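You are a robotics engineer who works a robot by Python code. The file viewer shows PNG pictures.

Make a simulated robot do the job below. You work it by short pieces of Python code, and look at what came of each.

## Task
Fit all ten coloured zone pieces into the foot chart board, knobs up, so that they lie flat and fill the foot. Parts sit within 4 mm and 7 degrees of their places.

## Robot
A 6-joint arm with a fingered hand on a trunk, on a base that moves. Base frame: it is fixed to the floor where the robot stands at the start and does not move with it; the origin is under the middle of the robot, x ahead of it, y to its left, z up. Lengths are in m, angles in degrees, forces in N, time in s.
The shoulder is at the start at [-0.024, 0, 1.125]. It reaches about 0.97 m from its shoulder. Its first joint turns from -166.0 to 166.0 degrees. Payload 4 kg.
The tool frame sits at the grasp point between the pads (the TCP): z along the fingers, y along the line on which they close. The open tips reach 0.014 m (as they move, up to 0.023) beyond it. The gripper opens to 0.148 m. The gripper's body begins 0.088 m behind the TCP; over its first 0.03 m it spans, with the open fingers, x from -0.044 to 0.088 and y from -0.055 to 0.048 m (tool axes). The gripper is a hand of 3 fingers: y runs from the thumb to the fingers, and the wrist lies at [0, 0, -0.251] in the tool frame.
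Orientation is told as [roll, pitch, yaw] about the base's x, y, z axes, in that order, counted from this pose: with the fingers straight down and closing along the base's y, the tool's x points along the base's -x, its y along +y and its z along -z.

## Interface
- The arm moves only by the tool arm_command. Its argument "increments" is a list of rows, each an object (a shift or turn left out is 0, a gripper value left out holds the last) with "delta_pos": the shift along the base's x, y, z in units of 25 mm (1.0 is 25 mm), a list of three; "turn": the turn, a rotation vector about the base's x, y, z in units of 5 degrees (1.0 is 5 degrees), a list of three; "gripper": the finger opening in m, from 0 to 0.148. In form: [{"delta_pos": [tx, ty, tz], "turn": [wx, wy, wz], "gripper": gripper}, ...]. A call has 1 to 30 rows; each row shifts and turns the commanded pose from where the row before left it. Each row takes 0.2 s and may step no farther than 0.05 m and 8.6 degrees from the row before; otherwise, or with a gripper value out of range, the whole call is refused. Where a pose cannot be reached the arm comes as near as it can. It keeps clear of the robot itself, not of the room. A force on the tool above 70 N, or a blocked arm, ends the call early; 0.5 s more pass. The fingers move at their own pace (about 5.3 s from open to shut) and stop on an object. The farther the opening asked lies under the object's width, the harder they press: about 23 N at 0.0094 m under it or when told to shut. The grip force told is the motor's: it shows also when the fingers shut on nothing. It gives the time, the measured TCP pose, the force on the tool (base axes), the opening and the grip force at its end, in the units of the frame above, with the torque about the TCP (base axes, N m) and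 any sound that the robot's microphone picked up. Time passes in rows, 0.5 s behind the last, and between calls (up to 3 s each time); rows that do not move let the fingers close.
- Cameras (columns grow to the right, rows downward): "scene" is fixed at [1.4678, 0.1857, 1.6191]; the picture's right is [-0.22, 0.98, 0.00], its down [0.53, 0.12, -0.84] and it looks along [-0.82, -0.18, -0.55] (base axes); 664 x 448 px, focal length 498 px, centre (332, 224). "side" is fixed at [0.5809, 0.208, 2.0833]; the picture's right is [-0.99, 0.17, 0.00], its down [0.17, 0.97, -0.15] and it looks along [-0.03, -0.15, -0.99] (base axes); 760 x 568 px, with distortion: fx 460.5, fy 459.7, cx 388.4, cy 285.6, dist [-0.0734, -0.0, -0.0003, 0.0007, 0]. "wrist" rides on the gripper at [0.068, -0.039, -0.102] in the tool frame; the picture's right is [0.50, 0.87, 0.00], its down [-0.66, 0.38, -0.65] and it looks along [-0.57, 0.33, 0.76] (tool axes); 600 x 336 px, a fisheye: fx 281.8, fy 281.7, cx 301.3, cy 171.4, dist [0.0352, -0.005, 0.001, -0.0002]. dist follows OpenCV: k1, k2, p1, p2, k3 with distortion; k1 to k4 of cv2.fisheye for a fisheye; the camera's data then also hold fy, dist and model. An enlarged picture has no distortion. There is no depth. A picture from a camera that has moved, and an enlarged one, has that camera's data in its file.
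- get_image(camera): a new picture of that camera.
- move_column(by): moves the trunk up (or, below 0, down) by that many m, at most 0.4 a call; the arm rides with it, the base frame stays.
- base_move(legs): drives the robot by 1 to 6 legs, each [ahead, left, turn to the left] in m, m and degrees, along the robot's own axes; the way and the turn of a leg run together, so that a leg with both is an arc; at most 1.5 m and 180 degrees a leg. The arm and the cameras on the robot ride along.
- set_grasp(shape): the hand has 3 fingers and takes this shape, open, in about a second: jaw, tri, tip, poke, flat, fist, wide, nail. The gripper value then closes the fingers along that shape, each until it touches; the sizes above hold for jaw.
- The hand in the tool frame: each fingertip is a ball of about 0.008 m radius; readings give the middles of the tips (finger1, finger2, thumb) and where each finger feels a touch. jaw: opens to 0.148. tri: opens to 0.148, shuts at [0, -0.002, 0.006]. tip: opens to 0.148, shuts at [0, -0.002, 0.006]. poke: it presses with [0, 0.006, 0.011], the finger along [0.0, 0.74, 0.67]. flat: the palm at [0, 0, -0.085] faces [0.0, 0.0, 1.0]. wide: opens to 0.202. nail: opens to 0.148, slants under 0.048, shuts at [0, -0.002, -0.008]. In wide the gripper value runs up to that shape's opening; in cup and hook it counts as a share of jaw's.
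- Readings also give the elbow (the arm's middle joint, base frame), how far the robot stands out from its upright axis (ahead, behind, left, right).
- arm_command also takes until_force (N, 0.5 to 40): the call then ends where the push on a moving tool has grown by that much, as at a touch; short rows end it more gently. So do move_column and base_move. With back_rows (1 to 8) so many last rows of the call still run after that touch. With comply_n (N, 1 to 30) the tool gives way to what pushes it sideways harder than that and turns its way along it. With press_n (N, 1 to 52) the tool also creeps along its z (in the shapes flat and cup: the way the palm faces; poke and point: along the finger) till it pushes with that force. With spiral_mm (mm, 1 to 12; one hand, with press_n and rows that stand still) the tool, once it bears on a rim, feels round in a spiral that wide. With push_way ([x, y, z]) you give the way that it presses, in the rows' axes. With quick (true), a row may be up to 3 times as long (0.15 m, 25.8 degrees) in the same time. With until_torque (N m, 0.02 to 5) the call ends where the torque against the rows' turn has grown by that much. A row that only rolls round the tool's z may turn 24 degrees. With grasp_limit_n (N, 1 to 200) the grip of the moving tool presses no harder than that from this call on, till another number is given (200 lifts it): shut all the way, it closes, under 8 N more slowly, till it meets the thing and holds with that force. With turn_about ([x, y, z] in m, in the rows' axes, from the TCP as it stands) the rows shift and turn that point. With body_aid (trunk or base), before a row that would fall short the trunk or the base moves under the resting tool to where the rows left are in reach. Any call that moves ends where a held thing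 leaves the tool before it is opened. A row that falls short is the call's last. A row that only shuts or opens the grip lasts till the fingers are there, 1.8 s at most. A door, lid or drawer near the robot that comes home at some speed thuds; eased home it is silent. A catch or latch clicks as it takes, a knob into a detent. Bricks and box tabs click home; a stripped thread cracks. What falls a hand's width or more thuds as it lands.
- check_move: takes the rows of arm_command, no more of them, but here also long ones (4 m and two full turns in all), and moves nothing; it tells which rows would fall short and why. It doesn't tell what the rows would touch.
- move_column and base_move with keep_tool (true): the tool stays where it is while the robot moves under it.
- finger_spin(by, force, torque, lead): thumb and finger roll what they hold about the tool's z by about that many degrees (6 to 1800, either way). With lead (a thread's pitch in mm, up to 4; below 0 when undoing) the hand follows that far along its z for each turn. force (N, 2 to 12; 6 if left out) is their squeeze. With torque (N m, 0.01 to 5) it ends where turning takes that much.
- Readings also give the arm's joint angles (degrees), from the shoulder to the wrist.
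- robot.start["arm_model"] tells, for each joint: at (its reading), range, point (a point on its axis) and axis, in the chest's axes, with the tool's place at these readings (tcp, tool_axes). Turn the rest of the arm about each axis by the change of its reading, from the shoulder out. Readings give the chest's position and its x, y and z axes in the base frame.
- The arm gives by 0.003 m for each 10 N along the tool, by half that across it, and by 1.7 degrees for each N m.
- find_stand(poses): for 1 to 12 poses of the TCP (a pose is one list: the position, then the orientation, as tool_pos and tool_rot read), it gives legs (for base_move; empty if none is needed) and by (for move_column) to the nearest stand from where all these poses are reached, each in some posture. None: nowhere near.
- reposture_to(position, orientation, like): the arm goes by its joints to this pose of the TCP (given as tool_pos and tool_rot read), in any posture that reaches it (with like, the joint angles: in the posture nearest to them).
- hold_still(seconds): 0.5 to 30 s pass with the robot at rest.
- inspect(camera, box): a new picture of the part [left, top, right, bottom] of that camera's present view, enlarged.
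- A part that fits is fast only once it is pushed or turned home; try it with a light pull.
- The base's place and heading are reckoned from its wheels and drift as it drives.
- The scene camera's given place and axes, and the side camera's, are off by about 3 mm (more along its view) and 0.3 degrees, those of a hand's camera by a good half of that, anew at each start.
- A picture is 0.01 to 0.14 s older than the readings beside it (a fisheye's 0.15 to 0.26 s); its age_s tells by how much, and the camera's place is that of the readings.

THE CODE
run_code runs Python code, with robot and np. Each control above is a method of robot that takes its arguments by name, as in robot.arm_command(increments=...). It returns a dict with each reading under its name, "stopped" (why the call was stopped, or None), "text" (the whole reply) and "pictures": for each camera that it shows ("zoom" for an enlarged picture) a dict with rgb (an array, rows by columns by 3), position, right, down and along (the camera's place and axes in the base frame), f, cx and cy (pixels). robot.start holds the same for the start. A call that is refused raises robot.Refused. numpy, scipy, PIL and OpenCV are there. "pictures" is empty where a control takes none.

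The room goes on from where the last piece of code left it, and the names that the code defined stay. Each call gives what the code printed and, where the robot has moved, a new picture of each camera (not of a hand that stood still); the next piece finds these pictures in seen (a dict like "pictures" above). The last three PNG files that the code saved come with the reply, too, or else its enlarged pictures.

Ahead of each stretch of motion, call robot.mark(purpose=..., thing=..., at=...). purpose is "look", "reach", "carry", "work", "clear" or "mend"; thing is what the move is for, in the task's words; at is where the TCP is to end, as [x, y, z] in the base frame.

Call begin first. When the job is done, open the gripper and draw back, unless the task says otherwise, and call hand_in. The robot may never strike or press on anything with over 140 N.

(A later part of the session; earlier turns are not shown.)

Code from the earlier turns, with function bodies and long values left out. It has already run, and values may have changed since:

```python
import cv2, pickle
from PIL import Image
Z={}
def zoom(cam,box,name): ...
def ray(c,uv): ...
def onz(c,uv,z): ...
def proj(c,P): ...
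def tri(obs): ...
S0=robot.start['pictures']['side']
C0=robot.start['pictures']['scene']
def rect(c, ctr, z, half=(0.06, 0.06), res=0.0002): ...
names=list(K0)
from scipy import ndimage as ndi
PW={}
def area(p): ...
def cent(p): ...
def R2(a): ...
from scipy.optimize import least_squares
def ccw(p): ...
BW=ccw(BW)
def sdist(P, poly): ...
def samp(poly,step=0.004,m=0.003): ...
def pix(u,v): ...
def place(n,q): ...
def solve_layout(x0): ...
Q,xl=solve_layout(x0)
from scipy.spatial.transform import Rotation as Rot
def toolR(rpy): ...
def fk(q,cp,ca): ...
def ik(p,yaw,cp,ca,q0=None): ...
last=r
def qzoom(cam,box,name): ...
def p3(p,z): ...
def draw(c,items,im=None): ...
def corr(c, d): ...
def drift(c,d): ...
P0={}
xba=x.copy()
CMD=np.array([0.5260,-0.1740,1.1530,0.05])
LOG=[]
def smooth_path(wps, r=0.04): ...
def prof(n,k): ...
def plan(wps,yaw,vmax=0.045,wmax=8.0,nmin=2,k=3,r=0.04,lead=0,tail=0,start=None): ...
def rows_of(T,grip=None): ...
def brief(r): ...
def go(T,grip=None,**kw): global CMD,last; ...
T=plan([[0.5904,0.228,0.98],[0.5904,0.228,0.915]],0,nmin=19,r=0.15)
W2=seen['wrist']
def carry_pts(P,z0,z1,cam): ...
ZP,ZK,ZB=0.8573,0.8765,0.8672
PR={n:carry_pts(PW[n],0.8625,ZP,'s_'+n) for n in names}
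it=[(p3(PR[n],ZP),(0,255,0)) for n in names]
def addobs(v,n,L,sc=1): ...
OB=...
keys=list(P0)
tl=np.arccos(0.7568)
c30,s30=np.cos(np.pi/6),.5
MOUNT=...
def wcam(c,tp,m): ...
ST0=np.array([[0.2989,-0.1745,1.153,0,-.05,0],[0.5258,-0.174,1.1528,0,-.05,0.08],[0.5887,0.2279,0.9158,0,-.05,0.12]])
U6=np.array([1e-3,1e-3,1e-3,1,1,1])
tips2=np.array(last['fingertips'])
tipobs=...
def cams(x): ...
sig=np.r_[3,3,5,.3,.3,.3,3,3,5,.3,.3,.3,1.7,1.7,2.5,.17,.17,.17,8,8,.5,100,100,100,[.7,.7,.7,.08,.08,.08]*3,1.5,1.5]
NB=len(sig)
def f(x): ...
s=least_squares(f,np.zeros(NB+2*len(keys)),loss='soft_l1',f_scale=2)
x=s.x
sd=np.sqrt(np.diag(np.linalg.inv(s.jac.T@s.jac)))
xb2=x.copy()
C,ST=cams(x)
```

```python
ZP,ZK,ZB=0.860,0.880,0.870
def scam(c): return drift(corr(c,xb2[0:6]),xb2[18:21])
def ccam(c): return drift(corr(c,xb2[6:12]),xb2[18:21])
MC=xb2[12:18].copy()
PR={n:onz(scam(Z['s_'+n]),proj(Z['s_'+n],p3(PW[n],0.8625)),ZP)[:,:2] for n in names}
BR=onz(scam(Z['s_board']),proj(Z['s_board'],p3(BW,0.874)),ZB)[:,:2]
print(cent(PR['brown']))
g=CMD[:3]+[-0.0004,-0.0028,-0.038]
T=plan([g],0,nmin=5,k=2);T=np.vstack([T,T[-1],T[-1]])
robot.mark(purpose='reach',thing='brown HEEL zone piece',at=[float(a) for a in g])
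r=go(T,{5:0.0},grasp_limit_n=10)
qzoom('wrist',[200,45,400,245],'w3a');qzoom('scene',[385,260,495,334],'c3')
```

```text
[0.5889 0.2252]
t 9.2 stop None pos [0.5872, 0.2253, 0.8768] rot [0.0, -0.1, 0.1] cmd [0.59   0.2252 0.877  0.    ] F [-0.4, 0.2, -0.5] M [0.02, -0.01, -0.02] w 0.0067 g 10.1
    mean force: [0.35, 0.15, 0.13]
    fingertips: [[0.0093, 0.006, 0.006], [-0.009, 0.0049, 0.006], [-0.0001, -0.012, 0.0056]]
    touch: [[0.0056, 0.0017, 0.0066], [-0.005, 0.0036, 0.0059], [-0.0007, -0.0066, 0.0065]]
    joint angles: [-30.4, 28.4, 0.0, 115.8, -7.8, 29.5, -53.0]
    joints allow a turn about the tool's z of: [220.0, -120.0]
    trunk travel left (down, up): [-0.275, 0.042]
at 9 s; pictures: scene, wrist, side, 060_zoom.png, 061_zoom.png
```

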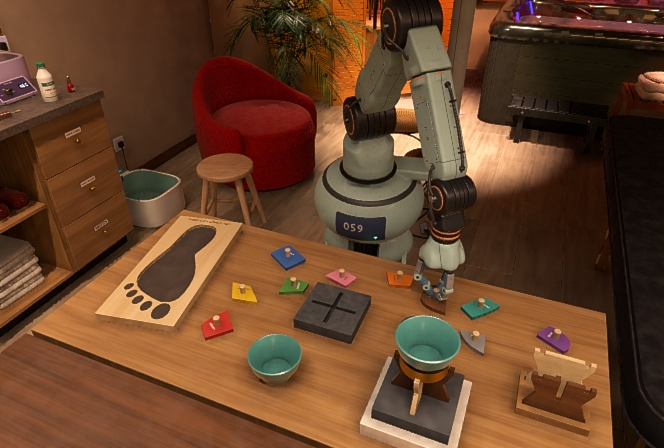

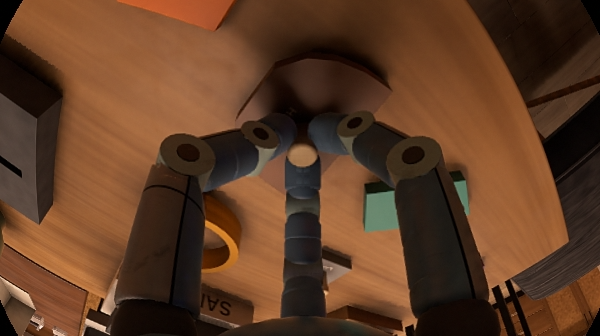

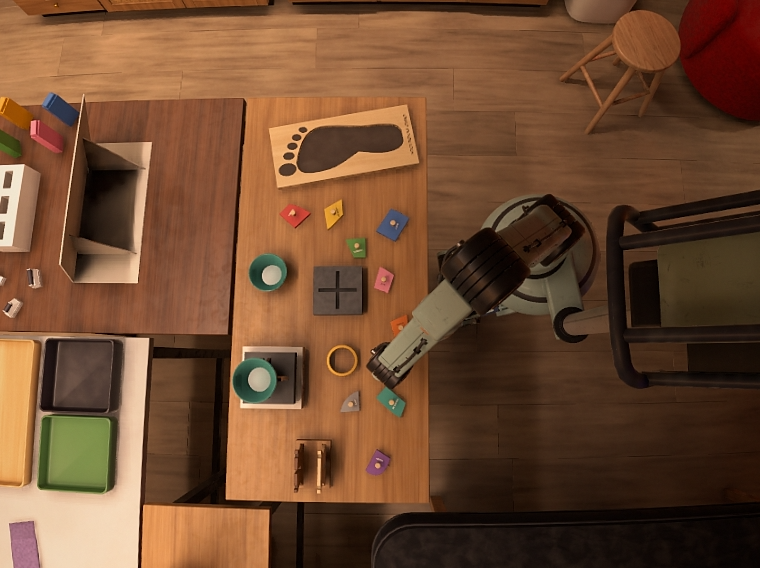

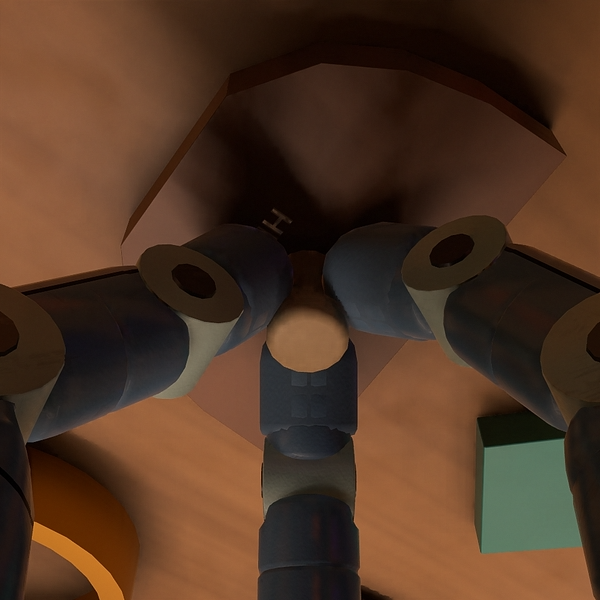

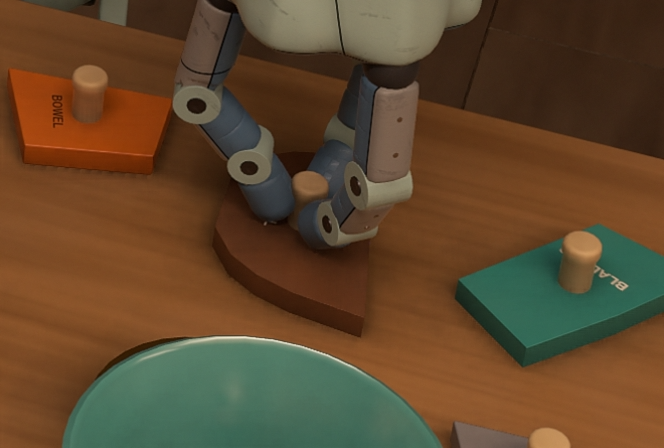

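```python
def esamp(poly,step=0.0015,m=0.0015):
    P=[];N=[];I=[];Tt=[]
    for i,(a,b) in enumerate(zip(poly,np.roll(poly,-1,0))):
        L=np.linalg.norm(b-a);k=max(2,int((L-2*m)/step)+1);ts=np.linspace(m,L-m,k)/L;d=(b-a)/L
        P.append(a+ts[:,None]*(b-a));N.append(np.tile([d[1],-d[0]],(k,1)));I+= [i]*k;Tt+=list(ts)
    return np.vstack(P),np.vstack(N),np.array(I),np.array(Tt)
def fimg(c):
    if '_f' not in c: c['_f']=cv2.GaussianBlur(c['rgb'].astype(np.float32),(0,0),0.7)
    return c['_f']
def imnorm(cam,P,N):
    Tn=np.cross([0,0,1.],N);uv=proj(cam,P);t=proj(cam,P+Tn*1e-4)-uv;t/=np.linalg.norm(t,axis=1,keepdims=True)
    n=np.stack([t[:,1],-t[:,0]],1);n*=np.sign(((proj(cam,P+N*1e-4)-uv)*n).sum(1))[:,None]
    return uv,n,t
def profiles(im,uv,n,t,k):
    s=np.arange(-k-1,k+1.01,0.25);acc=0
    for a in(-1.5,0,1.5):
        p=(uv[:,None]+s[None,:,None]*n[:,None]+a*t[:,None]).astype(np.float32)
        acc=acc+cv2.remap(im,p[...,0],p[...,1],cv2.INTER_CUBIC,borderMode=cv2.BORDER_REPLICATE)/3
    g=np.linalg.norm(acc[:,6:]-acc[:,:-6],axis=2)/1.5
    return s[3:-3],g,acc[:,3:-3]
def peaks(s,g,k,thr=2.0):
    lm=np.zeros_like(g,bool);lm[:,1:-1]=(g[:,1:-1]>=g[:,:-2])&(g[:,1:-1]>g[:,2:])
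    sc=np.where(lm,g*np.exp(-.5*(s/(0.7*k))**2),0);j=np.clip(sc.argmax(1),1,len(s)-2);i=np.arange(len(g))
    a,b,c=g[i,j-1],g[i,j],g[i,j+1];off=s[j]+0.25*np.clip(0.5*(a-c)/np.minimum(a-2*b+c,-1e-6),-1,1)
    return off,b,(sc.max(1)>0)&(b>thr)
def inimg(c,uv,m=4):
    h,w=c['rgb'].shape[:2];return (uv[:,0]>m)&(uv[:,0]<w-m)&(uv[:,1]>m)&(uv[:,1]<h-m)
def refine_poly(poly,z,v,cam,its=3):
    p0=poly.copy()
    for it in range(its):
        P,N,I,Tt=esamp(poly,0.001)
        uv,n,t=imnorm(cam,p3(P,z),p3(N,0));s,g,_=profiles(fimg(Z[v]),uv,n,t,2);off,b,ok=peaks(s,g,2);ok&=inimg(cam,uv)
        E=onz(cam,uv+off[:,None]*n,z)[:,:2]
        def f(x):
            q=p0+x.reshape(-1,2)/1000;a=q[I];d=np.roll(q,-1,0)[I]-a;d/=np.linalg.norm(d,axis=1,keepdims=True)
            return np.r_[(((E-a)[:,0]*d[:,1]-(E-a)[:,1]*d[:,0])*1000/0.15)[ok],x/0.7]
        s_=least_squares(f,np.zeros(p0.size),loss='cauchy');poly=p0+s_.x.reshape(-1,2)/1000
    return poly,np.abs(s_.x).max(),np.median(np.abs(s_.fun[:-p0.size]))*.15
for n in names:
    PR[n],a,b=refine_poly(PR[n],ZP,'s_'+n,scam(Z['s_'+n]));print(n,round(a,2),round(b,3),cent(PR[n]))
BR,a,b=refine_poly(BR,ZB,'s_board',scam(Z['s_board']));print(a,b)
HOME={n:cent(PR[n]) for n in names};PL={n:PR[n]-HOME[n] for n in names}
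BW0=BW.copy();sh=(cent(BR)-cent(BW))*1000;BW=BR
x0=xl.copy();x0[0:30:3]+=sh[0];x0[1:30:3]+=sh[1]
Q,xl2=solve_layout(x0)
tp3=np.array([0.5885,0.2253,0.8772,0,-.05,0.12])
for a,b in [((195,279),(249,167)),((-10,322),(197,105))]:
    P,e=tri([(wcam(Z['w3a'],tp3,MC),a),(ccam(Z['c3']),b)]);print(toolR(tp3[3:]).T@(P-tp3[:3]),e)
for b in [(249,167),(197,105),(215,20)]:
    c=ccam(Z['c3']);d=ray(c,b)[0];P=c['position']+d*((tp3[0]+0.010-c['position'][0])/d[0]);print(toolR(tp3[3:]).T@(P-tp3[:3]))
```

```text
red 0.82 0.019 [ 0.7797 -0.2206]
yellow 1.4 0.022 [ 0.6715 -0.2051]
green 0.63 0.035 [ 0.6215 -0.0993]
blue 2.36 0.019 [ 0.5154 -0.1459]
pink 0.67 0.032 [0.5658 0.0032]
orange 0.46 0.042 [0.5429 0.1379]
brown 1.36 0.032 [0.5887 0.2253]
grey 1.3 0.033 [0.7033 0.3096]
teal 0.63 0.016 [0.5994 0.3225]
purple 0.53 0.016 [0.6603 0.4716]
0.7253704185340366 0.019905846395328414
gap pieces, wall [1.4072 0.8032]
red [   0.6604   -0.3586 -135.0875] rms 0.18 min -0.23 max 0.66
yellow [ 0.5988 -0.3817 -8.7367] rms 0.22 min -1.00 max 0.53
green [ 0.5907 -0.4307 86.177 ] rms 0.07 min -0.12 max 0.27
blue [ 0.6475 -0.4232 31.8472] rms 0.13 min -0.06 max 0.41
pink [  0.7129  -0.3947 109.4257] rms 0.06 min -0.16 max 0.15
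orange [  0.531   -0.4222 -97.3928] rms 0.10 min -0.36 max 0.05
brown [  0.4745  -0.3998 -80.4199] rms 0.21 min -0.87 max 0.14
grey [ 0.6967 -0.4359 -3.9614] rms 0.12 min -0.67 max 0.17
teal [ 0.5336 -0.3801 38.1411] rms 0.09 min -0.32 max 0.05
purple [  0.7201  -0.3536 -57.8332] rms 0.07 min -0.04 max 0.32
[ 0.0027 -0.0229 -0.0034] [np.float64(0.0007863197613675094), np.float64(0.0007863197613674265)]
[ 0.002  -0.0454 -0.0297] [np.float64(6.6157073135842255e-06), np.float64(6.615707313509432e-06)]
[-0.01   -0.024  -0.0138]
[-0.0099 -0.0454 -0.0393]
[-0.01   -0.0427 -0.0788]
at 9 s; pictures: none, as the robot has not moved
```

```python
TH=0.010
ang=np.linspace(0,2*np.pi,24,endpoint=False);circ=np.stack([np.cos(ang),np.sin(ang)],1)
KNOB=np.vstack([p3(circ*0.0062,0),p3(circ*0.007,0.015),p3(circ*0.007,0.020)])
def Rp(pose): return Rot.from_euler('xy',pose[3:5],degrees=True).as_matrix()@Rot.from_euler('z',pose[5],degrees=True).as_matrix()
def xf(pose,P): return P@Rp(pose).T+pose[:3]
def prism(n): return np.vstack([p3(PL[n],0),p3(PL[n],-TH)])
gi=np.arange(60)+.5;SPH=np.stack([np.cos(gi*2.39996)*np.sqrt(1-(1-gi/30)**2),np.sin(gi*2.39996)*np.sqrt(1-(1-gi/30)**2),1-gi/30],1)
def hand_caps(tp,r0=0.0112):
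    R=toolR(tp[3:]);o=[];e=r0-0.0112
    for a in(30,150,270):
        d=np.array([np.cos(np.radians(a)),np.sin(np.radians(a)),0]);zz=np.array([0,0,1.])
        J=[d*(0.0125+e)+zz*0.006,d*(0.024+e*.85)-zz*0.0138,d*(0.0454+e*.6)-zz*0.0393,d*0.042-zz*0.085]
        J=[tp[:3]+R@j for j in J]
        o+=[(J[0],J[1],0.0108),(J[1],J[2],0.0135),(J[2],J[3],0.0145),(J[2],J[2]+1e-5,0.0155)]
    o.append((tp[:3]+R@[0,0,-0.125],tp[:3]+R@[0,0,-0.3],0.058))
    return o
def occl(cam,P,caps):
    o=cam['position'];D=P-o;L=np.linalg.norm(D,axis=1);D=D/L[:,None];bad=np.zeros(len(P),bool)
    for a,b,r in caps:
        S=np.linspace(a,b,14)-o;t=np.clip(D@S.T,0,L[:,None]);d2=(S*S).sum(1)[None]-2*t*(D@S.T)+t*t
        bad|=(d2<r*r).any(1)
    return bad
def hullmask(cam,uv,solids,m=4):
    bad=np.zeros(len(uv),bool)
    for S in solids:
        if ((S-cam['position'])@cam['along']).min()<0.01: continue
        h=cv2.convexHull(proj(cam,S).astype(np.float32)).reshape(-1,2).astype(float)
        bad|=sdist(uv,h)<m
    return bad
def sidew(cam,P,uv,n,dz=-TH): return ((proj(cam,P+[0,0,dz])-uv)*n).sum(1)
def vcam(v):
    if v[0]=='s': return scam(Z[v])
    if v[0]=='c': return ccam(Z[v])
    c=wcam(Z[v],ST[int(v[1])],MC);return drift(c,xb2[18:21]) if v[1]=='0' else c
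views={'red':['w1b','w0a'],'yellow':['w1b','w0a'],'green':['w1a','w0a'],'blue':['w1a','w0a'],'pink':['w1a','w0b'],'orange':['w1c','w0b'],'brown':['w2a','w0b'],'grey':['w1c'],'teal':['w0b'],'purple':[]}
def refine_multi(n):
    vs=['s_'+n,'c_'+n]+views[n];p0=onz(scam(Z['s_'+n]),proj(Z['s_'+n],p3(PW[n],0.8625)),ZP)[:,:2];x=np.zeros(p0.size+2*len(vs)-2)
    for k in(4,3,2,2):
        poly=p0+x[:p0.size].reshape(-1,2)/1000;sh=np.r_[0,0,x[p0.size:]].reshape(-1,2)/1000
        P,N,I,Tt=esamp(poly,0.001);M=[]
        for j,v in enumerate(vs):
            cam=vcam(v);P3=p3(P+sh[j],ZP);uv,nn,t=imnorm(cam,P3,p3(N,0));s,g,_=profiles(fimg(Z[v]),uv,nn,t,k);off,b,ok=peaks(s,g,k)
            w=sidew(cam,P3,uv,nn);ok&=inimg(cam,uv)&~hullmask(cam,uv,[KNOB+np.r_[cent(poly)+sh[j],ZP]])&((w<0.5)|(w>4))
            if v=='w2a': ok&=~occl(cam,P3,hand_caps(ST[2],0.0235))
            E=onz(cam,uv+off[:,None]*nn,ZP)[:,:2];mmpx=np.abs(((onz(cam,uv+nn,ZP)-P3)[:,:2]*N).sum(1))*1000
            M.append((E[ok],I[ok],np.full(ok.sum(),j),0.05+0.3*mmpx[ok]))
        E,II,J,SG=[np.concatenate(a) for a in zip(*M)]
        def f(x):
            q=p0+x[:p0.size].reshape(-1,2)/1000;sh=np.r_[0,0,x[p0.size:]].reshape(-1,2)/1000
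            a=q[II];d=np.roll(q,-1,0)[II]-a;d/=np.linalg.norm(d,axis=1,keepdims=True);e=E-sh[J]-a
            return np.r_[(e[:,0]*d[:,1]-e[:,1]*d[:,0])*1000/SG,x/1.5]
        s_=least_squares(f,x,loss='cauchy');x=s_.x
    print(n,'dv',np.abs(x[:p0.size]).max().round(2),'shifts',x[p0.size:].round(2),'med',[np.median(np.abs(s_.fun[:len(J)]*SG)[J==j]).round(2) for j in range(len(vs))])
    return p0+x[:p0.size].reshape(-1,2)/1000
for n in names: PR[n]=refine_multi(n)
HOME={n:cent(PR[n]) for n in names};PL={n:PR[n]-HOME[n] for n in names}
Q,xl2=solve_layout(xl2)
print(HOME)
def showmask(v,cam,caps):
    h,w=Z[v]['rgb'].shape[:2];uv=np.stack(np.meshgrid(np.arange(0,w,6),np.arange(0,h,6)),-1).reshape(-1,2)
    b=occl(cam,onz(cam,uv,0.86),caps);im=Z[v]['rgb'].copy()
    for u in uv[b]: im[u[1],u[0]]=(0,255,0)
    return im
Image.fromarray(np.hstack([showmask('w3a',wcam(Z['w3a'],tp3,MC),hand_caps(tp3)),np.pad(showmask('c3',ccam(Z['c3']),hand_caps(tp3)),((0,152),(0,0),(0,0)))])).save('m.png')
```

```text
red dv 0.88 shifts [-0.87 -0.77  0.11 -0.52  0.48 -0.07] med [np.float64(0.02), np.float64(0.06), np.float64(0.03), np.float64(0.05)]
yellow dv 1.36 shifts [-0.38 -0.45  0.39 -0.36  0.98 -0.04] med [np.float64(0.02), np.float64(0.1), np.float64(0.05), np.float64(0.05)]
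green dv 0.98 shifts [ 0.65 -0.71  1.01 -0.47  1.47 -0.33] med [np.float64(0.03), np.float64(0.1), np.float64(0.04), np.float64(0.06)]
blue dv 2.54 shifts [-0.27 -0.15  0.23 -0.19  1.06 -0.22] med [np.float64(0.08), np.float64(0.16), np.float64(0.06), np.float64(0.03)]
pink dv 0.69 shifts [ 0.13 -0.31  0.73  0.1   1.08 -0.03] med [np.float64(0.04), np.float64(0.04), np.float64(0.03), np.float64(0.1)]
orange dv 0.47 shifts [ 0.54 -0.28  0.93  0.65  1.28  0.18] med [np.float64(0.05), np.float64(0.06), np.float64(0.06), np.float64(0.08)]
brown dv 4.99 shifts [ 0.24 -0.34  0.19  0.    1.41  0.7 ] med [np.float64(0.07), np.float64(0.06), np.float64(0.04), np.float64(0.1)]
grey dv 1.5 shifts [ 1.08 -0.41  2.18  1.55] med [np.float64(0.04), np.float64(0.03), np.float64(0.05)]
teal dv 0.78 shifts [ 0.5  -0.09  1.37  0.97] med [np.float64(0.02), np.float64(0.03), np.float64(0.09)]
purple dv 1.02 shifts [ 0.66 -0.05] med [np.float64(0.02), np.float64(0.03)]
gap pieces, wall [1.253  0.7625]
red [   0.6604   -0.3586 -135.43  ] rms 0.08 min -0.23 max 0.38
yellow [ 0.5988 -0.3818 -8.8429] rms 0.22 min -0.75 max 0.59
green [ 0.5904 -0.4306 86.0893] rms 0.11 min -0.11 max 0.35
blue [ 0.6471 -0.4233 31.5075] rms 0.07 min -0.11 max 0.19
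pink [  0.7126  -0.3952 109.1433] rms 0.06 min -0.11 max 0.20
orange [  0.5307  -0.4222 -97.5904] rms 0.06 min -0.19 max 0.02
brown [  0.4745  -0.3997 -80.7526] rms 0.11 min -0.65 max 0.15
grey [ 0.6962 -0.4362 -4.3278] rms 0.11 min -0.68 max 0.10
teal [ 0.5337 -0.3802 38.062 ] rms 0.06 min -0.21 max 0.01
purple [  0.7201  -0.3538 -58.0709] rms 0.08 min -0.09 max 0.25
{'red': array([ 0.78  , -0.2204]), 'yellow': array([ 0.6715, -0.2051]), 'green': array([ 0.6211, -0.0993]), 'blue': array([ 0.5154, -0.1459]), 'pink': array([0.5658, 0.0033]), 'orange': array([0.5429, 0.138 ]), 'brown': array([0.5886, 0.2254]), 'grey': array([0.703 , 0.3095]), 'teal': array([0.5994, 0.3223]), 'purple': array([0.6606, 0.4714])}
at 9 s; pictures: m.png
```

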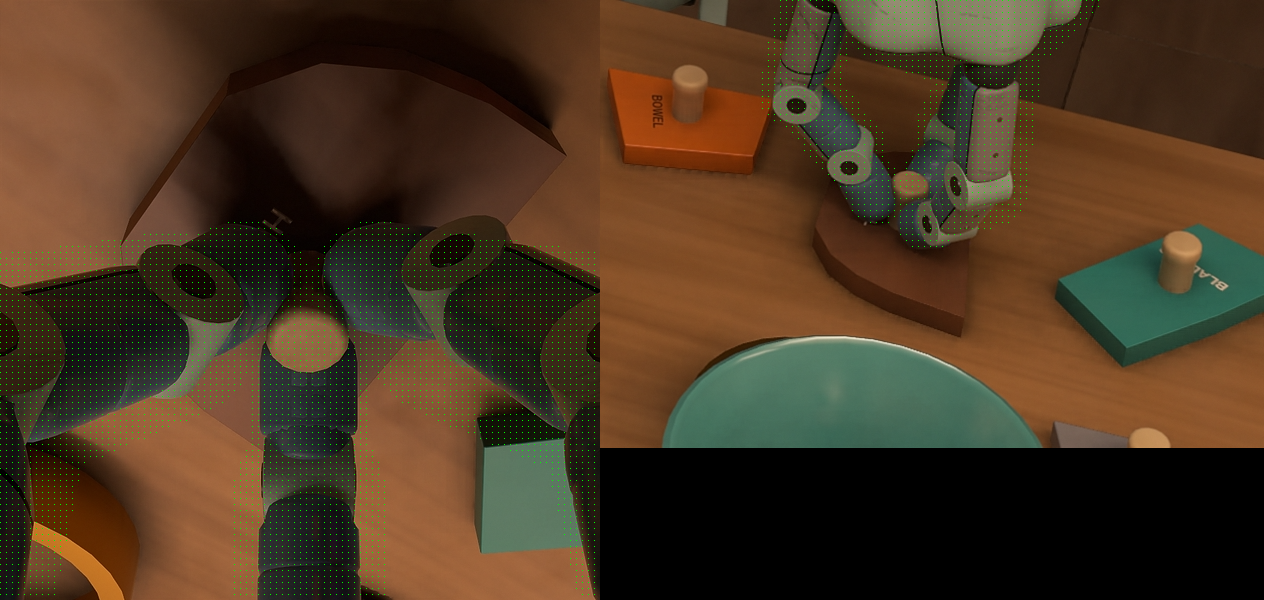

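```python
def peaks2(s,g,acc,k,thr=1.5):
    lm=np.zeros_like(g,bool);lm[:,1:-1]=(g[:,1:-1]>=g[:,:-2])&(g[:,1:-1]>g[:,2:])
    ins=acc[:,:1];prev=acc[:,np.maximum(np.arange(len(s))-9,0)]
    dv=np.linalg.norm(prev-ins,axis=2)/(0.15*np.linalg.norm(ins,axis=2)+4)
    dv=np.maximum.accumulate(dv,axis=1)
    sc=np.where(lm,g*np.exp(-.5*(s/(0.9*k))**2)*np.exp(-.5*dv**2),0);j=np.clip(sc.argmax(1),1,len(s)-2);i=np.arange(len(g))
    a,b,c=g[i,j-1],g[i,j],g[i,j+1];off=s[j]+0.25*np.clip(0.5*(a-c)/np.minimum(a-2*b+c,-1e-6),-1,1)
    return off,b,(sc.max(1)>0.7)&(b>thr)
CAPR,CAPZ=0.0066,0.0185
CC=np.zeros(6);SC=np.zeros(6);BO=None
def fit_scene(vs,tp0,objs,board=False,r0=0.0112,tsig=(1,1,1,.12,.12,.2),ks=(2.5,1.5,1.0,0.6,0.4),out='fit.png',csig=0.02,quiet=False):
    # objs: {name:(pose,sigma6)} with poses in the base frame
    on=list(objs);sig=np.r_[tsig,[csig]*4,np.ravel([objs[n][1] for n in on])];x=np.zeros(len(sig))
    def state(x):
        x=x*sig;tp=tp0+x[:6]*U6;ps={n:objs[n][0]+x[10+6*i:16+6*i]*U6 for i,n in enumerate(on)};ps['board']=np.zeros(6)
        cs={v:(wcam(Z[v],tp,MC) if v[0]=='w' else corr(ccam(Z[v]),CC+[0,0,0,x[6],x[7],0]) if v[0]=='c' else corr(scam(Z[v]),SC+[0,0,0,x[8],x[9],0])) for v in vs}
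        return tp,ps,cs
    for kmm in ks:
        tp,ps,cs=state(x);caps=hand_caps(tp,r0);M=[]
        for v in vs:
            cam=cs[v];pxmm=cam['f']/((np.r_[tp[:2],0.87]-cam['position'])@cam['along'])/1000 if v[0]=='w' else cam['f']/1250
            k=max(2.0,round(kmm*pxmm));G=[]
            for n in on:
                P,N,_,_=esamp(PL[n],0.0015);G+=[(n,'top',p3(P,0),p3(N,0)),(n,'bot',p3(P,-TH),p3(-N,0)),(n,'cap',p3(circ*CAPR,CAPZ),p3(-circ,0))]
            if board:
                P,N,_,_=esamp(BR,0.002);G.append(('board','rim',p3(P,ZB),p3(-N,0)))
                if BO is not None:
                    P,N,_,_=esamp(BO,0.004);G.append(('board','out',p3(P,ZB),p3(N,0)))
                    for e in TOES: P,N,_,_=esamp(e,0.01,0.0012);G.append(('board','toe',p3(P,ZB),p3(-N,0)))
            for n,kind,P,N in G:
                Pw=xf(ps[n],P);Nw=N@Rp(ps[n]).T;ok=((Pw-cam['position'])@cam['along'])>0.03
                if not ok.any(): continue
                P,Pw,Nw=P[ok],Pw[ok],Nw[ok];uv,nn,t=imnorm(cam,Pw,Nw);ok=inimg(cam,uv,k+2)
                if not ok.any(): continue
                P,Pw,Nw,uv,nn,t=[a[ok] for a in(P,Pw,Nw,uv,nn,t)]
                w=sidew(cam,Pw,uv,nn)
                if kind in('top','rim','out'): ok=(w<0.5)|(w>3.5)
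                elif kind=='bot':
                    ok=w<-5
                    if ps[n][1]<-0.3 and ps[n][2]-TH<ZB: ok&=sdist(onz(cam,uv,ZB)[:,:2],BR)<-0.001
                elif kind=='cap': ok=w>1
                else: ok=np.ones(len(w),bool)
                if kind=='cap': ok&=~occl(cam,Pw+(cam['position']-Pw)/np.linalg.norm(cam['position']-Pw,axis=1,keepdims=True)*0.006,caps)
                else: ok&=~occl(cam,Pw,caps)
                sol=[xf(ps[m],KNOB) for m in on if not(m==n and kind=='cap')]
                if kind!='cap': sol+=[xf(ps[m],prism(m)) for m in on if m!=n and ps[m][2]>Pw[:,2].mean()+0.003]
                ok&=~hullmask(cam,uv,sol,3+k/3)
                if kind=='rim': ok&=~hullmask(cam,uv,[xf(ps[m],p3(PL[m],0)) for m in on if ps[m][2]>ZB],0.5)
                if not ok.any(): continue
                P,uv,nn,t=P[ok],uv[ok],nn[ok],t[ok]
                s,g,acc=profiles(fimg(Z[v]),uv,nn,t,k);off,b,ok=peaks2(s,g,acc,k)
                if ok.any(): M.append((v,n,kind,P[ok],(uv+off[:,None]*nn)[ok],nn[ok],max(0.3+0.07*pxmm,k/4)*(2 if kind in('bot','cap') else 1),pxmm))
        def f(x,parts=False):
            tp,ps,cs=state(x);Rs={n:Rp(ps[n]) for n in ps}
            r=[((proj(cs[v],P@Rs[n].T+ps[n][:3])-E)*nn).sum(1)/sg for v,n,kind,P,E,nn,sg,_ in M]
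            if parts: return r
            r=np.concatenate(r);r=np.sign(r)*np.sqrt(np.log1p(r*r))*0.6
            return np.r_[r,x]
        s_=least_squares(f,x,max_nfev=25);x=s_.x
    tp,ps,cs=state(x);r=f(x,True);cov=np.linalg.inv(s_.jac.T@s_.jac);sd=np.sqrt(np.diag(cov))*sig
    if not quiet:
        print('tool',tp,'d',(x*sig)[:6].round(2),'sd',sd[:6].round(2),'camrot',(x*sig)[6:10].round(3))
        for i,n in enumerate(on): print(n,ps[n],'sd',sd[10+6*i:16+6*i].round(2))
        print(' | '.join('%s %s %s n%d %.2f'%(m[0],m[1],m[2],len(e),np.median(np.abs(e))*m[6]/m[7]) for m,e in zip(M,r) if len(e)>8 and m[2] in('top','rim')))
    if out:
        o=[]
        for v in vs:
            im=np.clip(255*(Z[v]['rgb']/255.)**0.75,0,255).astype(np.uint8)
            for m,e in zip(M,r):
                if m[0]!=v: continue
                for u,ee in zip(proj(cs[v],xf(ps[m[1]],m[3])),e): cv2.circle(im,tuple(int(a) for a in np.round(u*16)),14,(0,255,0) if abs(ee)<2 else (255,0,255),-1,cv2.LINE_AA,4)
            o.append(np.pad(im,((0,600-im.shape[0]),(0,0),(0,0))))
        Image.fromarray(np.hstack(o[:2])).save(out)
    return tp,ps
def homepose(n): return np.r_[HOME[n],ZP,0,0,0]
FLAT=(1,1,.01,.01,.01,.5);HELD=(2,2,1.5,3,3,5)
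import time;t0=time.time()
a=fit_scene(['w2a','c2','w2b'],ST[2],{n:(homepose(n),FLAT) for n in['brown','teal','orange']},r0=0.0235,out='fit0.png')
a=fit_scene(['w3a','c3'],tp3,{'brown':(homepose('brown'),HELD),**{n:(homepose(n),FLAT) for n in['teal','orange']}});print(time.time()-t0)
```

```text
tool [ 0.5891  0.2279  0.9153  0.0183 -0.1268 -0.0852] d [-0.16 -0.16 -0.17 -0.01 -0.08 -0.22] sd [0.35 0.32 0.14 0.08 0.09 0.07] camrot [0.007 0.004 0.    0.   ]
brown [ 0.5886  0.2252  0.86    0.0006  0.0001 -0.1655] sd [0.34 0.31 0.01 0.01 0.01 0.09]
teal [ 0.5997  0.3223  0.86    0.0003  0.0008 -0.0571] sd [0.34 0.32 0.01 0.01 0.01 0.11]
orange [ 0.5432  0.1378  0.86   -0.0001  0.0007 -0.0921] sd [0.38 0.32 0.01 0.01 0.01 0.15]
w2a brown top n122 0.02 | w2a teal top n43 0.03 | c2 brown top n129 0.07 | c2 teal top n112 0.05 | c2 orange top n116 0.05 | w2b teal top n43 0.02
tool [ 0.5887  0.2249  0.8767 -0.0417 -0.0816 -0.0649] d [ 0.18 -0.39 -0.51 -0.04 -0.03 -0.18] sd [0.39 0.33 0.18 0.1  0.11 0.11] camrot [ 0.011  0.008  0.    -0.   ]
brown [ 0.5882  0.224   0.8606 -0.7061  0.1753  0.9625] sd [0.39 0.33 0.15 0.2  0.15 0.13]
teal [ 0.5995  0.3224  0.86   -0.0001 -0.0001 -0.0214] sd [0.37 0.33 0.01 0.01 0.01 0.12]
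orange [ 0.5431  0.1378  0.86    0.      0.0005 -0.1433] sd [0.41 0.34 0.01 0.01 0.01 0.15]
w3a brown top n73 0.03 | w3a teal top n39 0.03 | c3 brown top n91 0.08 | c3 teal top n112 0.05 | c3 orange top n104 0.04
2.121352434158325
at 9 s; pictures: fit0.png, fit.png
```

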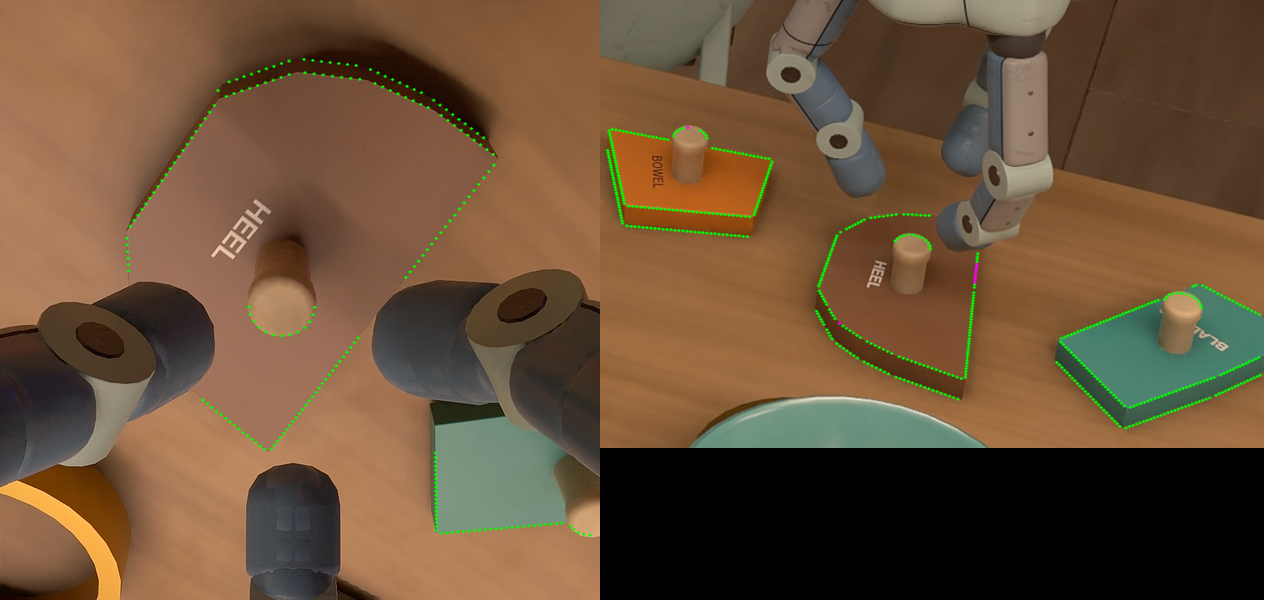

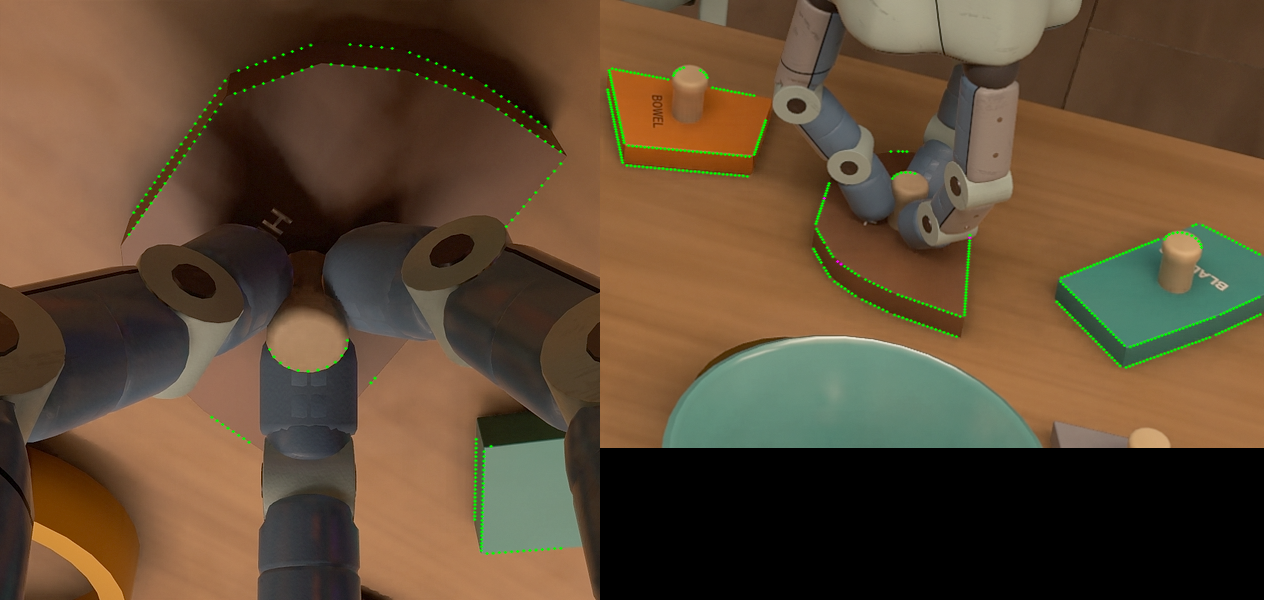

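```python
cL=scam(Z['s_boardL']);cR=scam(Z['s_boardR'])
BO=ccw(np.array([[0.4151,-0.4899],[0.8159,-0.4853],[0.8134,-0.3019],[0.4128,-0.3065]]))
BO1,_,_=refine_poly(BO,ZB,'s_boardL',cL,4);BO2,_,_=refine_poly(BO1,ZB,'s_boardR',cR,4)
BO=np.where(BO[:,:1]>0.6,BO1,BO2);print(BO)
g=Z['s_boardL']['rgb'][...,0];lab,nl=ndi.label(g<125);TOES=[]
for i in range(1,nl+1):
    m=(lab==i)
    if 800<m.sum()<9000:
        ct=cv2.findContours(m.astype(np.uint8),cv2.RETR_EXTERNAL,cv2.CHAIN_APPROX_NONE)[0][0].reshape(-1,2)
        p=onz(cL,ct,ZB)[:,:2]
        if sdist(p,BO).max()<-0.002:
            p=ccw(p[np.linspace(0,len(p),21)[:-1].astype(int)]);TOES.append(refine_poly(p,ZB,'s_boardL',cL)[0])
print(len(TOES))
fit_scene(['c_boardL','c_boardR'],np.array([0,0,2.,0,0,0]),{},board=True,csig=0.1,out='fb.png')
tp,ps=a
def tool_for(tp,pp,tgt):
    # tool x,y,z,yaw that puts the held piece (pose pp at tool pose tp) at tgt = x,y,ztop,yaw
    dy=(tgt[3]-pp[5]+180)%360-180
    mid=xf(pp,np.array([[0,0,-TH*0.8]]))[0]
    return np.r_[tgt[:2]+R2(dy)@(tp[:2]-mid[:2]),tgt[2]+tp[2]-pp[2],tp[5]+dy]
OFF=tp[[0,1,2,5]]-CMD
h=tool_for(tp,ps['brown'],np.r_[Q['brown'][:2]+[0.0012,0],0.887,Q['brown'][2]])-OFF;print(OFF,h)
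ZC=0.945
T=plan([[*CMD[:2],ZC],[*h[:2],ZC],h[:3]],h[3],k=4,r=0.04,lead=2,tail=2);print(len(T))
robot.mark(purpose='carry',thing='brown HEEL zone piece',at=[float(h[0]),float(h[1]),0.888])
r=go(T)
cnt=[10]
def snap(side=False):
    cnt[0]+=1;i=cnt[0];qzoom('wrist',[190,20,410,235],'w%da'%i)
    u,v=proj(C0,np.r_[CMD[:2]-[0.007,0],0.875])[0];qzoom('scene',[u-52,v-35,u+52,v+35],'c%d'%i)
    qzoom('wrist',[30,20,250,260],'w%db'%i);qzoom('wrist',[350,20,570,260],'w%dc'%i)
    return ['w%da'%i,'c%d'%i,'w%db'%i,'w%dc'%i]
def tp_guess(): c=CMD+OFF;return np.array([*c[:3],0,-.05,c[3]])
def moved(pp,tp,tn):
    d=tn[5]-tp[5];return np.r_[tn[:2]+R2(d)@(pp[:2]-tp[:2]),pp[2]+tn[2]-tp[2],R2(d)@pp[3:5],pp[5]+d]
vs=snap();tg=tp_guess()
tp,ps=fit_scene(vs,tg,{'brown':(moved(ps['brown'],tp,tg),HELD)},board=True,tsig=(1.5,1.5,1.5,.2,.2,.4),ks=(3,2,1.2,0.6,0.4));print(Q['brown'])
```

```text
[[ 0.4149 -0.4899]
 [ 0.8168 -0.4853]
 [ 0.8145 -0.3023]
 [ 0.4126 -0.3067]]
5
tool [0. 0. 2. 0. 0. 0.] d [0. 0. 0. 0. 0. 0.] sd [1.   1.   1.   0.12 0.12 0.2 ] camrot [-0.021  0.006  0.     0.   ]
c_boardL board rim n203 0.20 | c_boardR board rim n220 0.13
[-0.0013 -0.0003 -0.0003 -0.0649] [  0.4781  -0.3998   0.9034 -81.7151]
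21
t 13.7 stop None pos [0.4761, -0.4005, 0.9029] rot [-0.2, 0.0, -81.7] cmd [  0.4781  -0.3998   0.9034 -81.7151] F [0.5, -0.6, -1.1] M [-0.03, 0.0, -0.01] w 0.0067 g 10.2
    fingertips: [[0.0093, 0.006, 0.006], [-0.009, 0.0049, 0.006], [-0.0001, -0.012, 0.0056]]
    touch: [[0.0055, 0.0016, 0.0065], [-0.0054, 0.0025, 0.0062], [0.0001, -0.0051, 0.006]]
    joint angles: [56.1, 31.2, 0.0, 107.7, 10.1, 37.4, -72.2]
    joints allow a turn about the tool's z of: [240.0, -100.0]
    trunk travel left (down, up): [-0.275, 0.042]
tool [  0.479   -0.3995   0.9041  -0.2568  -0.0873 -81.6824] d [ 2.17  0.54  0.95 -0.26 -0.04  0.1 ] sd [0.03 0.04 0.06 0.02 0.04 0.01] camrot [-0.014  0.004 -0.     0.   ]
brown [  0.4782  -0.3993   0.8875  -0.2999   2.0862 -80.4539] sd [0.05 0.05 0.09 0.09 0.2  0.11]
w11a brown top n70 0.06 | w11a board rim n91 0.04 | c11 brown top n109 0.09 | c11 board rim n140 0.10 | w11b board rim n11 0.10 | w11c brown top n24 0.02 | w11c board rim n131 0.05
[  0.4745  -0.3997 -80.7526]
at 14 s; pictures: scene, wrist, side, fb.png, fit.png
```

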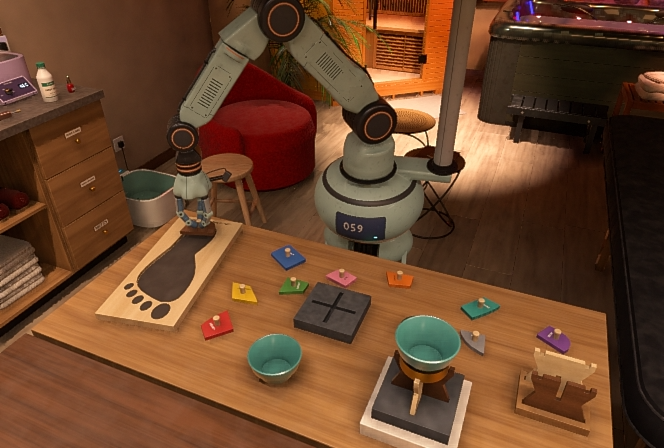

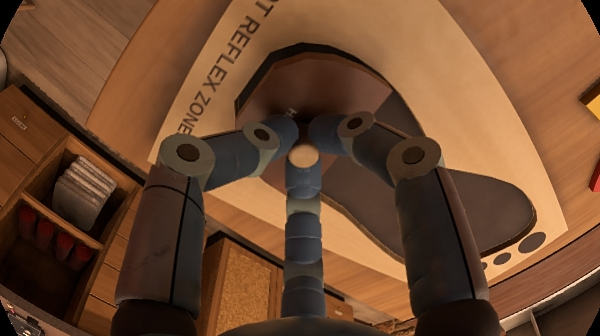

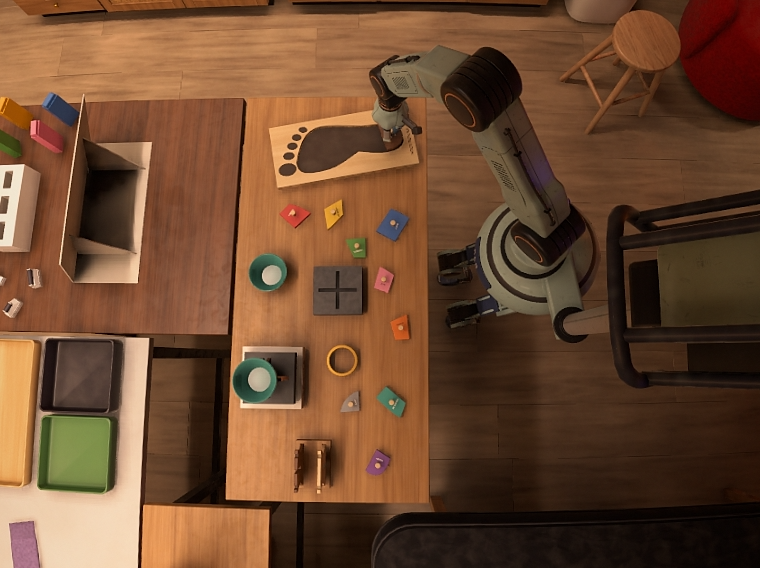

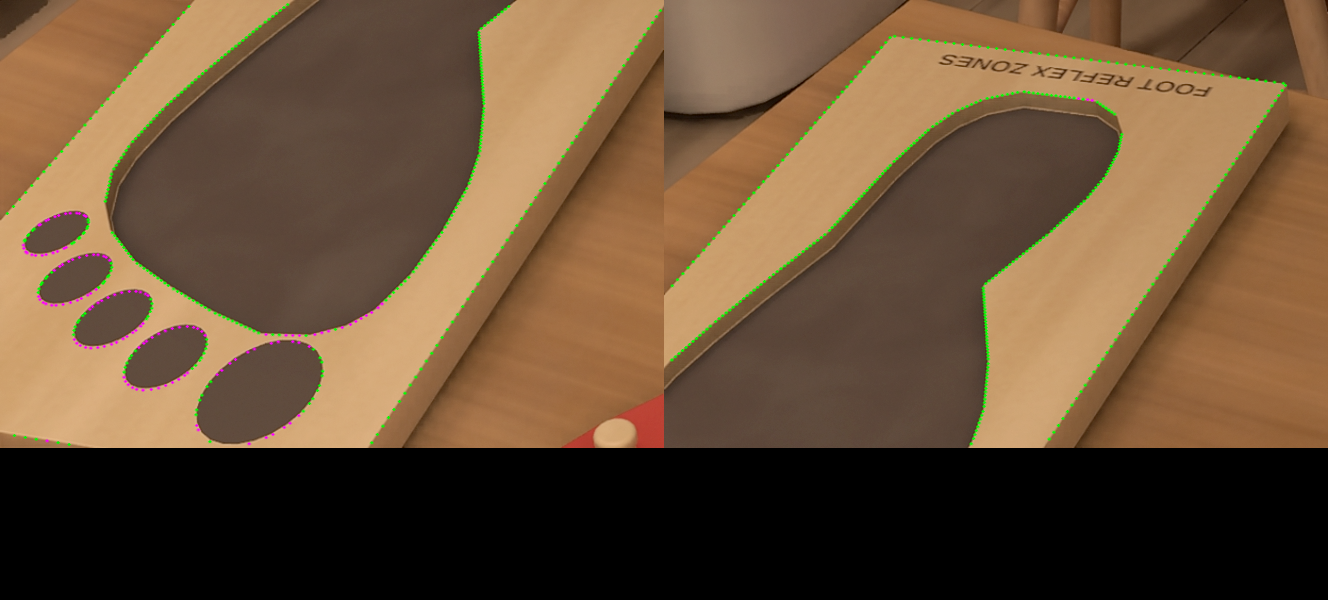

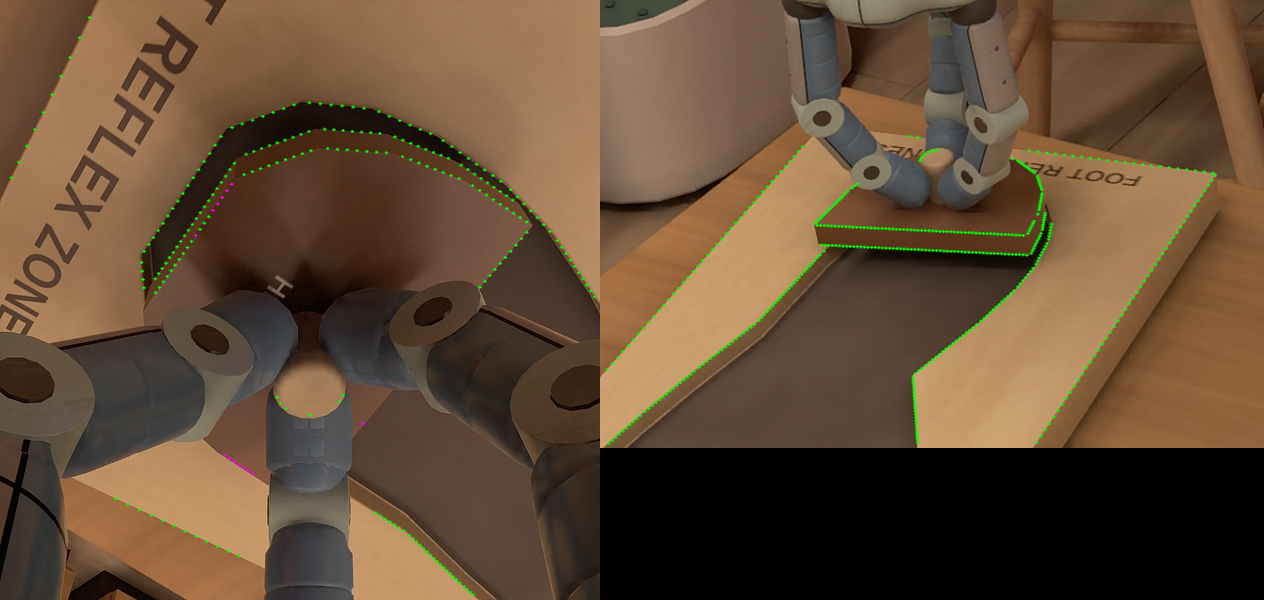

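```python
def calib_fixed(vs,base,x0=np.zeros(6)):
    x=x0.copy();G=[]
    P,N,_,_=esamp(BR,0.002);G.append((P,-N,1));P,N,_,_=esamp(BO,0.003);G.append((P,N,1))
    for e in TOES: P,N,_,_=esamp(e,0.01,0.0012);G.append((P,-N,0))
    P=p3(np.vstack([g[0] for g in G]),ZB);N=p3(np.vstack([g[1] for g in G]),0);wall=np.concatenate([[g[2]]*len(g[0]) for g in G])>0
    for k in(3,2):
        M=[]
        for v in vs:
            cam=corr(base(Z[v]),x[:6]);uv,nn,t=imnorm(cam,P,N);w=sidew(cam,P,uv,nn);s,g,acc=profiles(fimg(Z[v]),uv,nn,t,k);off,b,ok=peaks2(s,g,acc,k)
            ok&=inimg(cam,uv)&((w<.5)|(w>3.5)|~wall);M.append((v,P[ok],(uv+off[:,None]*nn)[ok],nn[ok],~wall[ok]))
        f=lambda x:np.r_[np.concatenate([((proj(corr(base(Z[v]),x[:6]),P_+np.outer(toe,[0,0,x[6]/1000]))-E)*nn).sum(1)/0.3 for v,P_,E,nn,toe in M]),x/[4,4,4,.2,.2,.2,1]]
        s_=least_squares(f,np.r_[x[:6],0],loss='cauchy');x=s_.x
    print(x,np.median(np.abs(s_.fun))*.3);return x[:6]
CCB=calib_fixed(['c_boardL','c_boardR','cF'],ccam);CC=CCB
u,v=proj(S0,np.r_[CMD[:2]-[0.007,0],0.875])[0];qzoom('side',[u-60,v-45,u+60,v+45],'s11')
tpb,psb=fit_scene(['w11a','w11b','w11c'],tp,{'brown':(ps['brown'],HELD)},board=True,ks=(1.5,1.0,0.6,0.4),out=None)
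tp,ps=fit_scene(['w11a','s11','c11','w11b','w11c'],tp,{'brown':(psb['brown'],HELD)},board=True,ks=(1.5,1.0,0.6,0.4),csig=0.01)
```

```text
[ 0.5188 -0.9797 -2.472  -0.0215  0.0058 -0.1315  0.2648] 0.24766641523833577
tool [  0.479   -0.3996   0.9041  -0.2747  -0.05   -81.6793] d [ 0.02 -0.04  0.08 -0.02  0.04  0.  ] sd [0.03 0.04 0.07 0.02 0.04 0.01] camrot [ 0. -0. -0.  0.]
brown [  0.478   -0.3992   0.8884  -0.1571   2.1046 -79.9547] sd [0.06 0.06 0.17 0.15 0.27 0.16]
w11a brown top n71 0.03 | w11a board rim n91 0.04 | w11b board rim n10 0.11 | w11c brown top n23 0.01 | w11c board rim n131 0.04
tool [  0.479   -0.3995   0.9041  -0.2632  -0.0897 -81.6822] d [ 0.02  0.    0.02 -0.01 -0.    0.  ] sd [0.03 0.04 0.06 0.02 0.04 0.01] camrot [-0.001 -0.004  0.001  0.002]
brown [  0.4782  -0.3993   0.8874  -0.3061   2.0293 -80.4128] sd [0.05 0.04 0.09 0.08 0.18 0.1 ]
w11a brown top n70 0.06 | w11a board rim n92 0.04 | s11 brown top n47 0.14 | s11 board rim n172 0.04 | c11 brown top n109 0.07 | c11 board rim n140 0.05 | w11b board rim n11 0.08 | w11c brown top n23 0.03 | w11c board rim n131 0.05
at 14 s; pictures: fit.png
```

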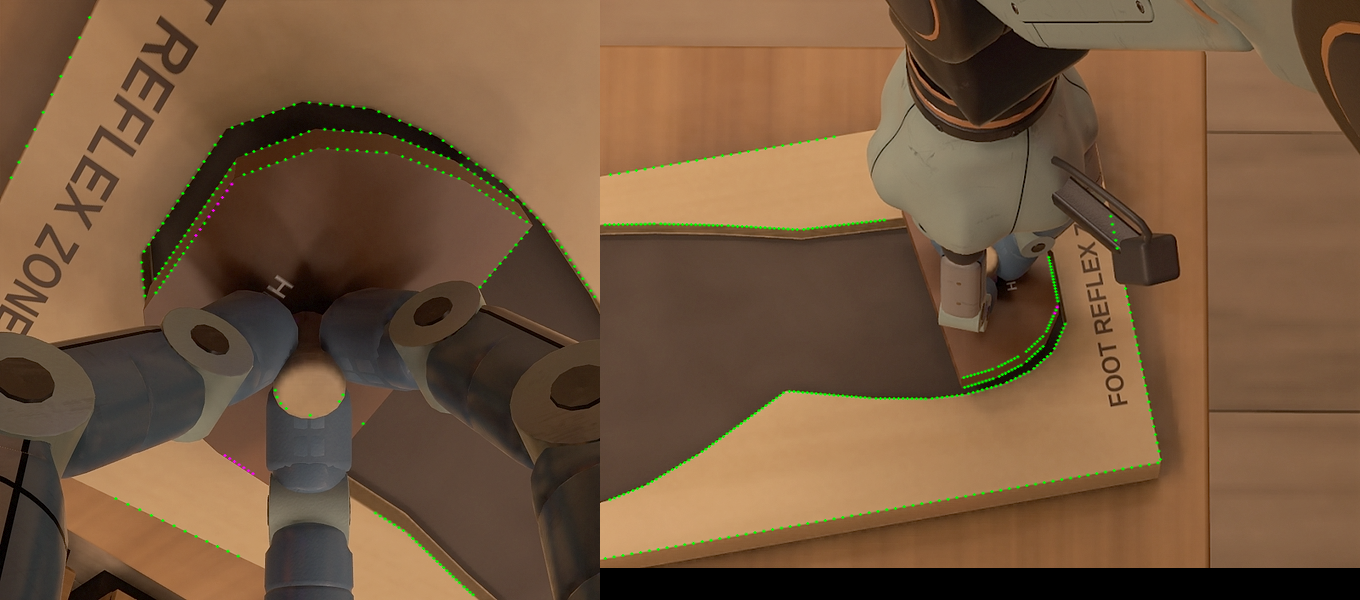

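```python
def insert(n,tp,pp,final,entry,zend=0.8712,force=4):
    global OFF
    OFF=tp[[0,1,2,5]]-CMD
    e=tool_for(tp,pp,np.r_[final[:2]+entry,0.8835,final[2]])-OFF
    g=tool_for(tp,pp,np.r_[final[:2],zend,final[2]])-OFF
    m=e.copy();m[2]-=0.005;m2=g.copy();m2[2]=(m[2]+g[2])/2
    T=np.array([CMD,e,m,m2,g]);print('shift mm/deg',((T[-1]-T[0])*[1000,1000,1000,1]).round(2))
    robot.mark(purpose='carry',thing=LBL[n],at=[float(a) for a in g[:3]])
    return go(T,until_force=force),T
LBL={n:'%s %s zone piece'%(n,l) for n,l in zip(names,['HEART','STOMACH','KIDNEY','LUNG','EYE','BOWEL','HEEL','EAR','BLADDER','HEAD'])}
r,T=insert('brown',tp,ps['brown'],Q['brown']+[-0.0002,0,0],[0.0012,0])
vs=snap();tg=tp_guess()
tp,ps=fit_scene(vs,tg,{'brown':(moved(ps['brown'],tp,tg),HELD)},board=True,tsig=(1.5,1.5,1.5,.2,.2,.4),csig=0.01);print(Q['brown'])
```

```text
shift mm/deg [ -3.66  -0.41 -16.22  -0.34]
t 14.9 stop None pos [0.4724, -0.4005, 0.8877] rot [-0.2, -0.1, -82.1] cmd [  0.4745  -0.4002   0.8872 -82.0549] F [-0.5, -1.1, 1.9] M [0.0, -0.01, 0.0] w 0.0078 g 10.5
    fingertips: [[0.0096, 0.0049, 0.0062], [-0.009, 0.0049, 0.006], [-0.0001, -0.012, 0.0056]]
    touch: [[0.005, 0.0016, 0.0062], [-0.0049, 0.0023, 0.0058], [-0.0005, -0.0075, 0.0063]]
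    joint angles: [56.2, 32.8, 0.0, 108.3, 10.7, 35.2, -72.5]
    joints allow a turn about the tool's z of: [240.0, -100.0]
    trunk travel left (down, up): [-0.275, 0.042]
tool [  0.4762  -0.3999   0.8895  -0.2978  -0.0735 -82.1369] d [ 0.89  0.06  1.61 -0.3  -0.02 -0.11] sd [0.03 0.04 0.06 0.02 0.05 0.01] camrot [-0.004 -0.006 -0.     0.   ]
brown [  0.475   -0.3997   0.8729   1.1534   0.5761 -81.6412] sd [0.05 0.06 0.1  0.09 0.22 0.11]
w12a brown top n74 0.08 | w12a board rim n68 0.05 | c12 brown top n110 0.12 | c12 board rim n136 0.06 | w12c brown top n25 0.04 | w12c board rim n133 0.05
[  0.4745  -0.3997 -80.7526]
at 15 s; pictures: scene, wrist, side, fit.png
```

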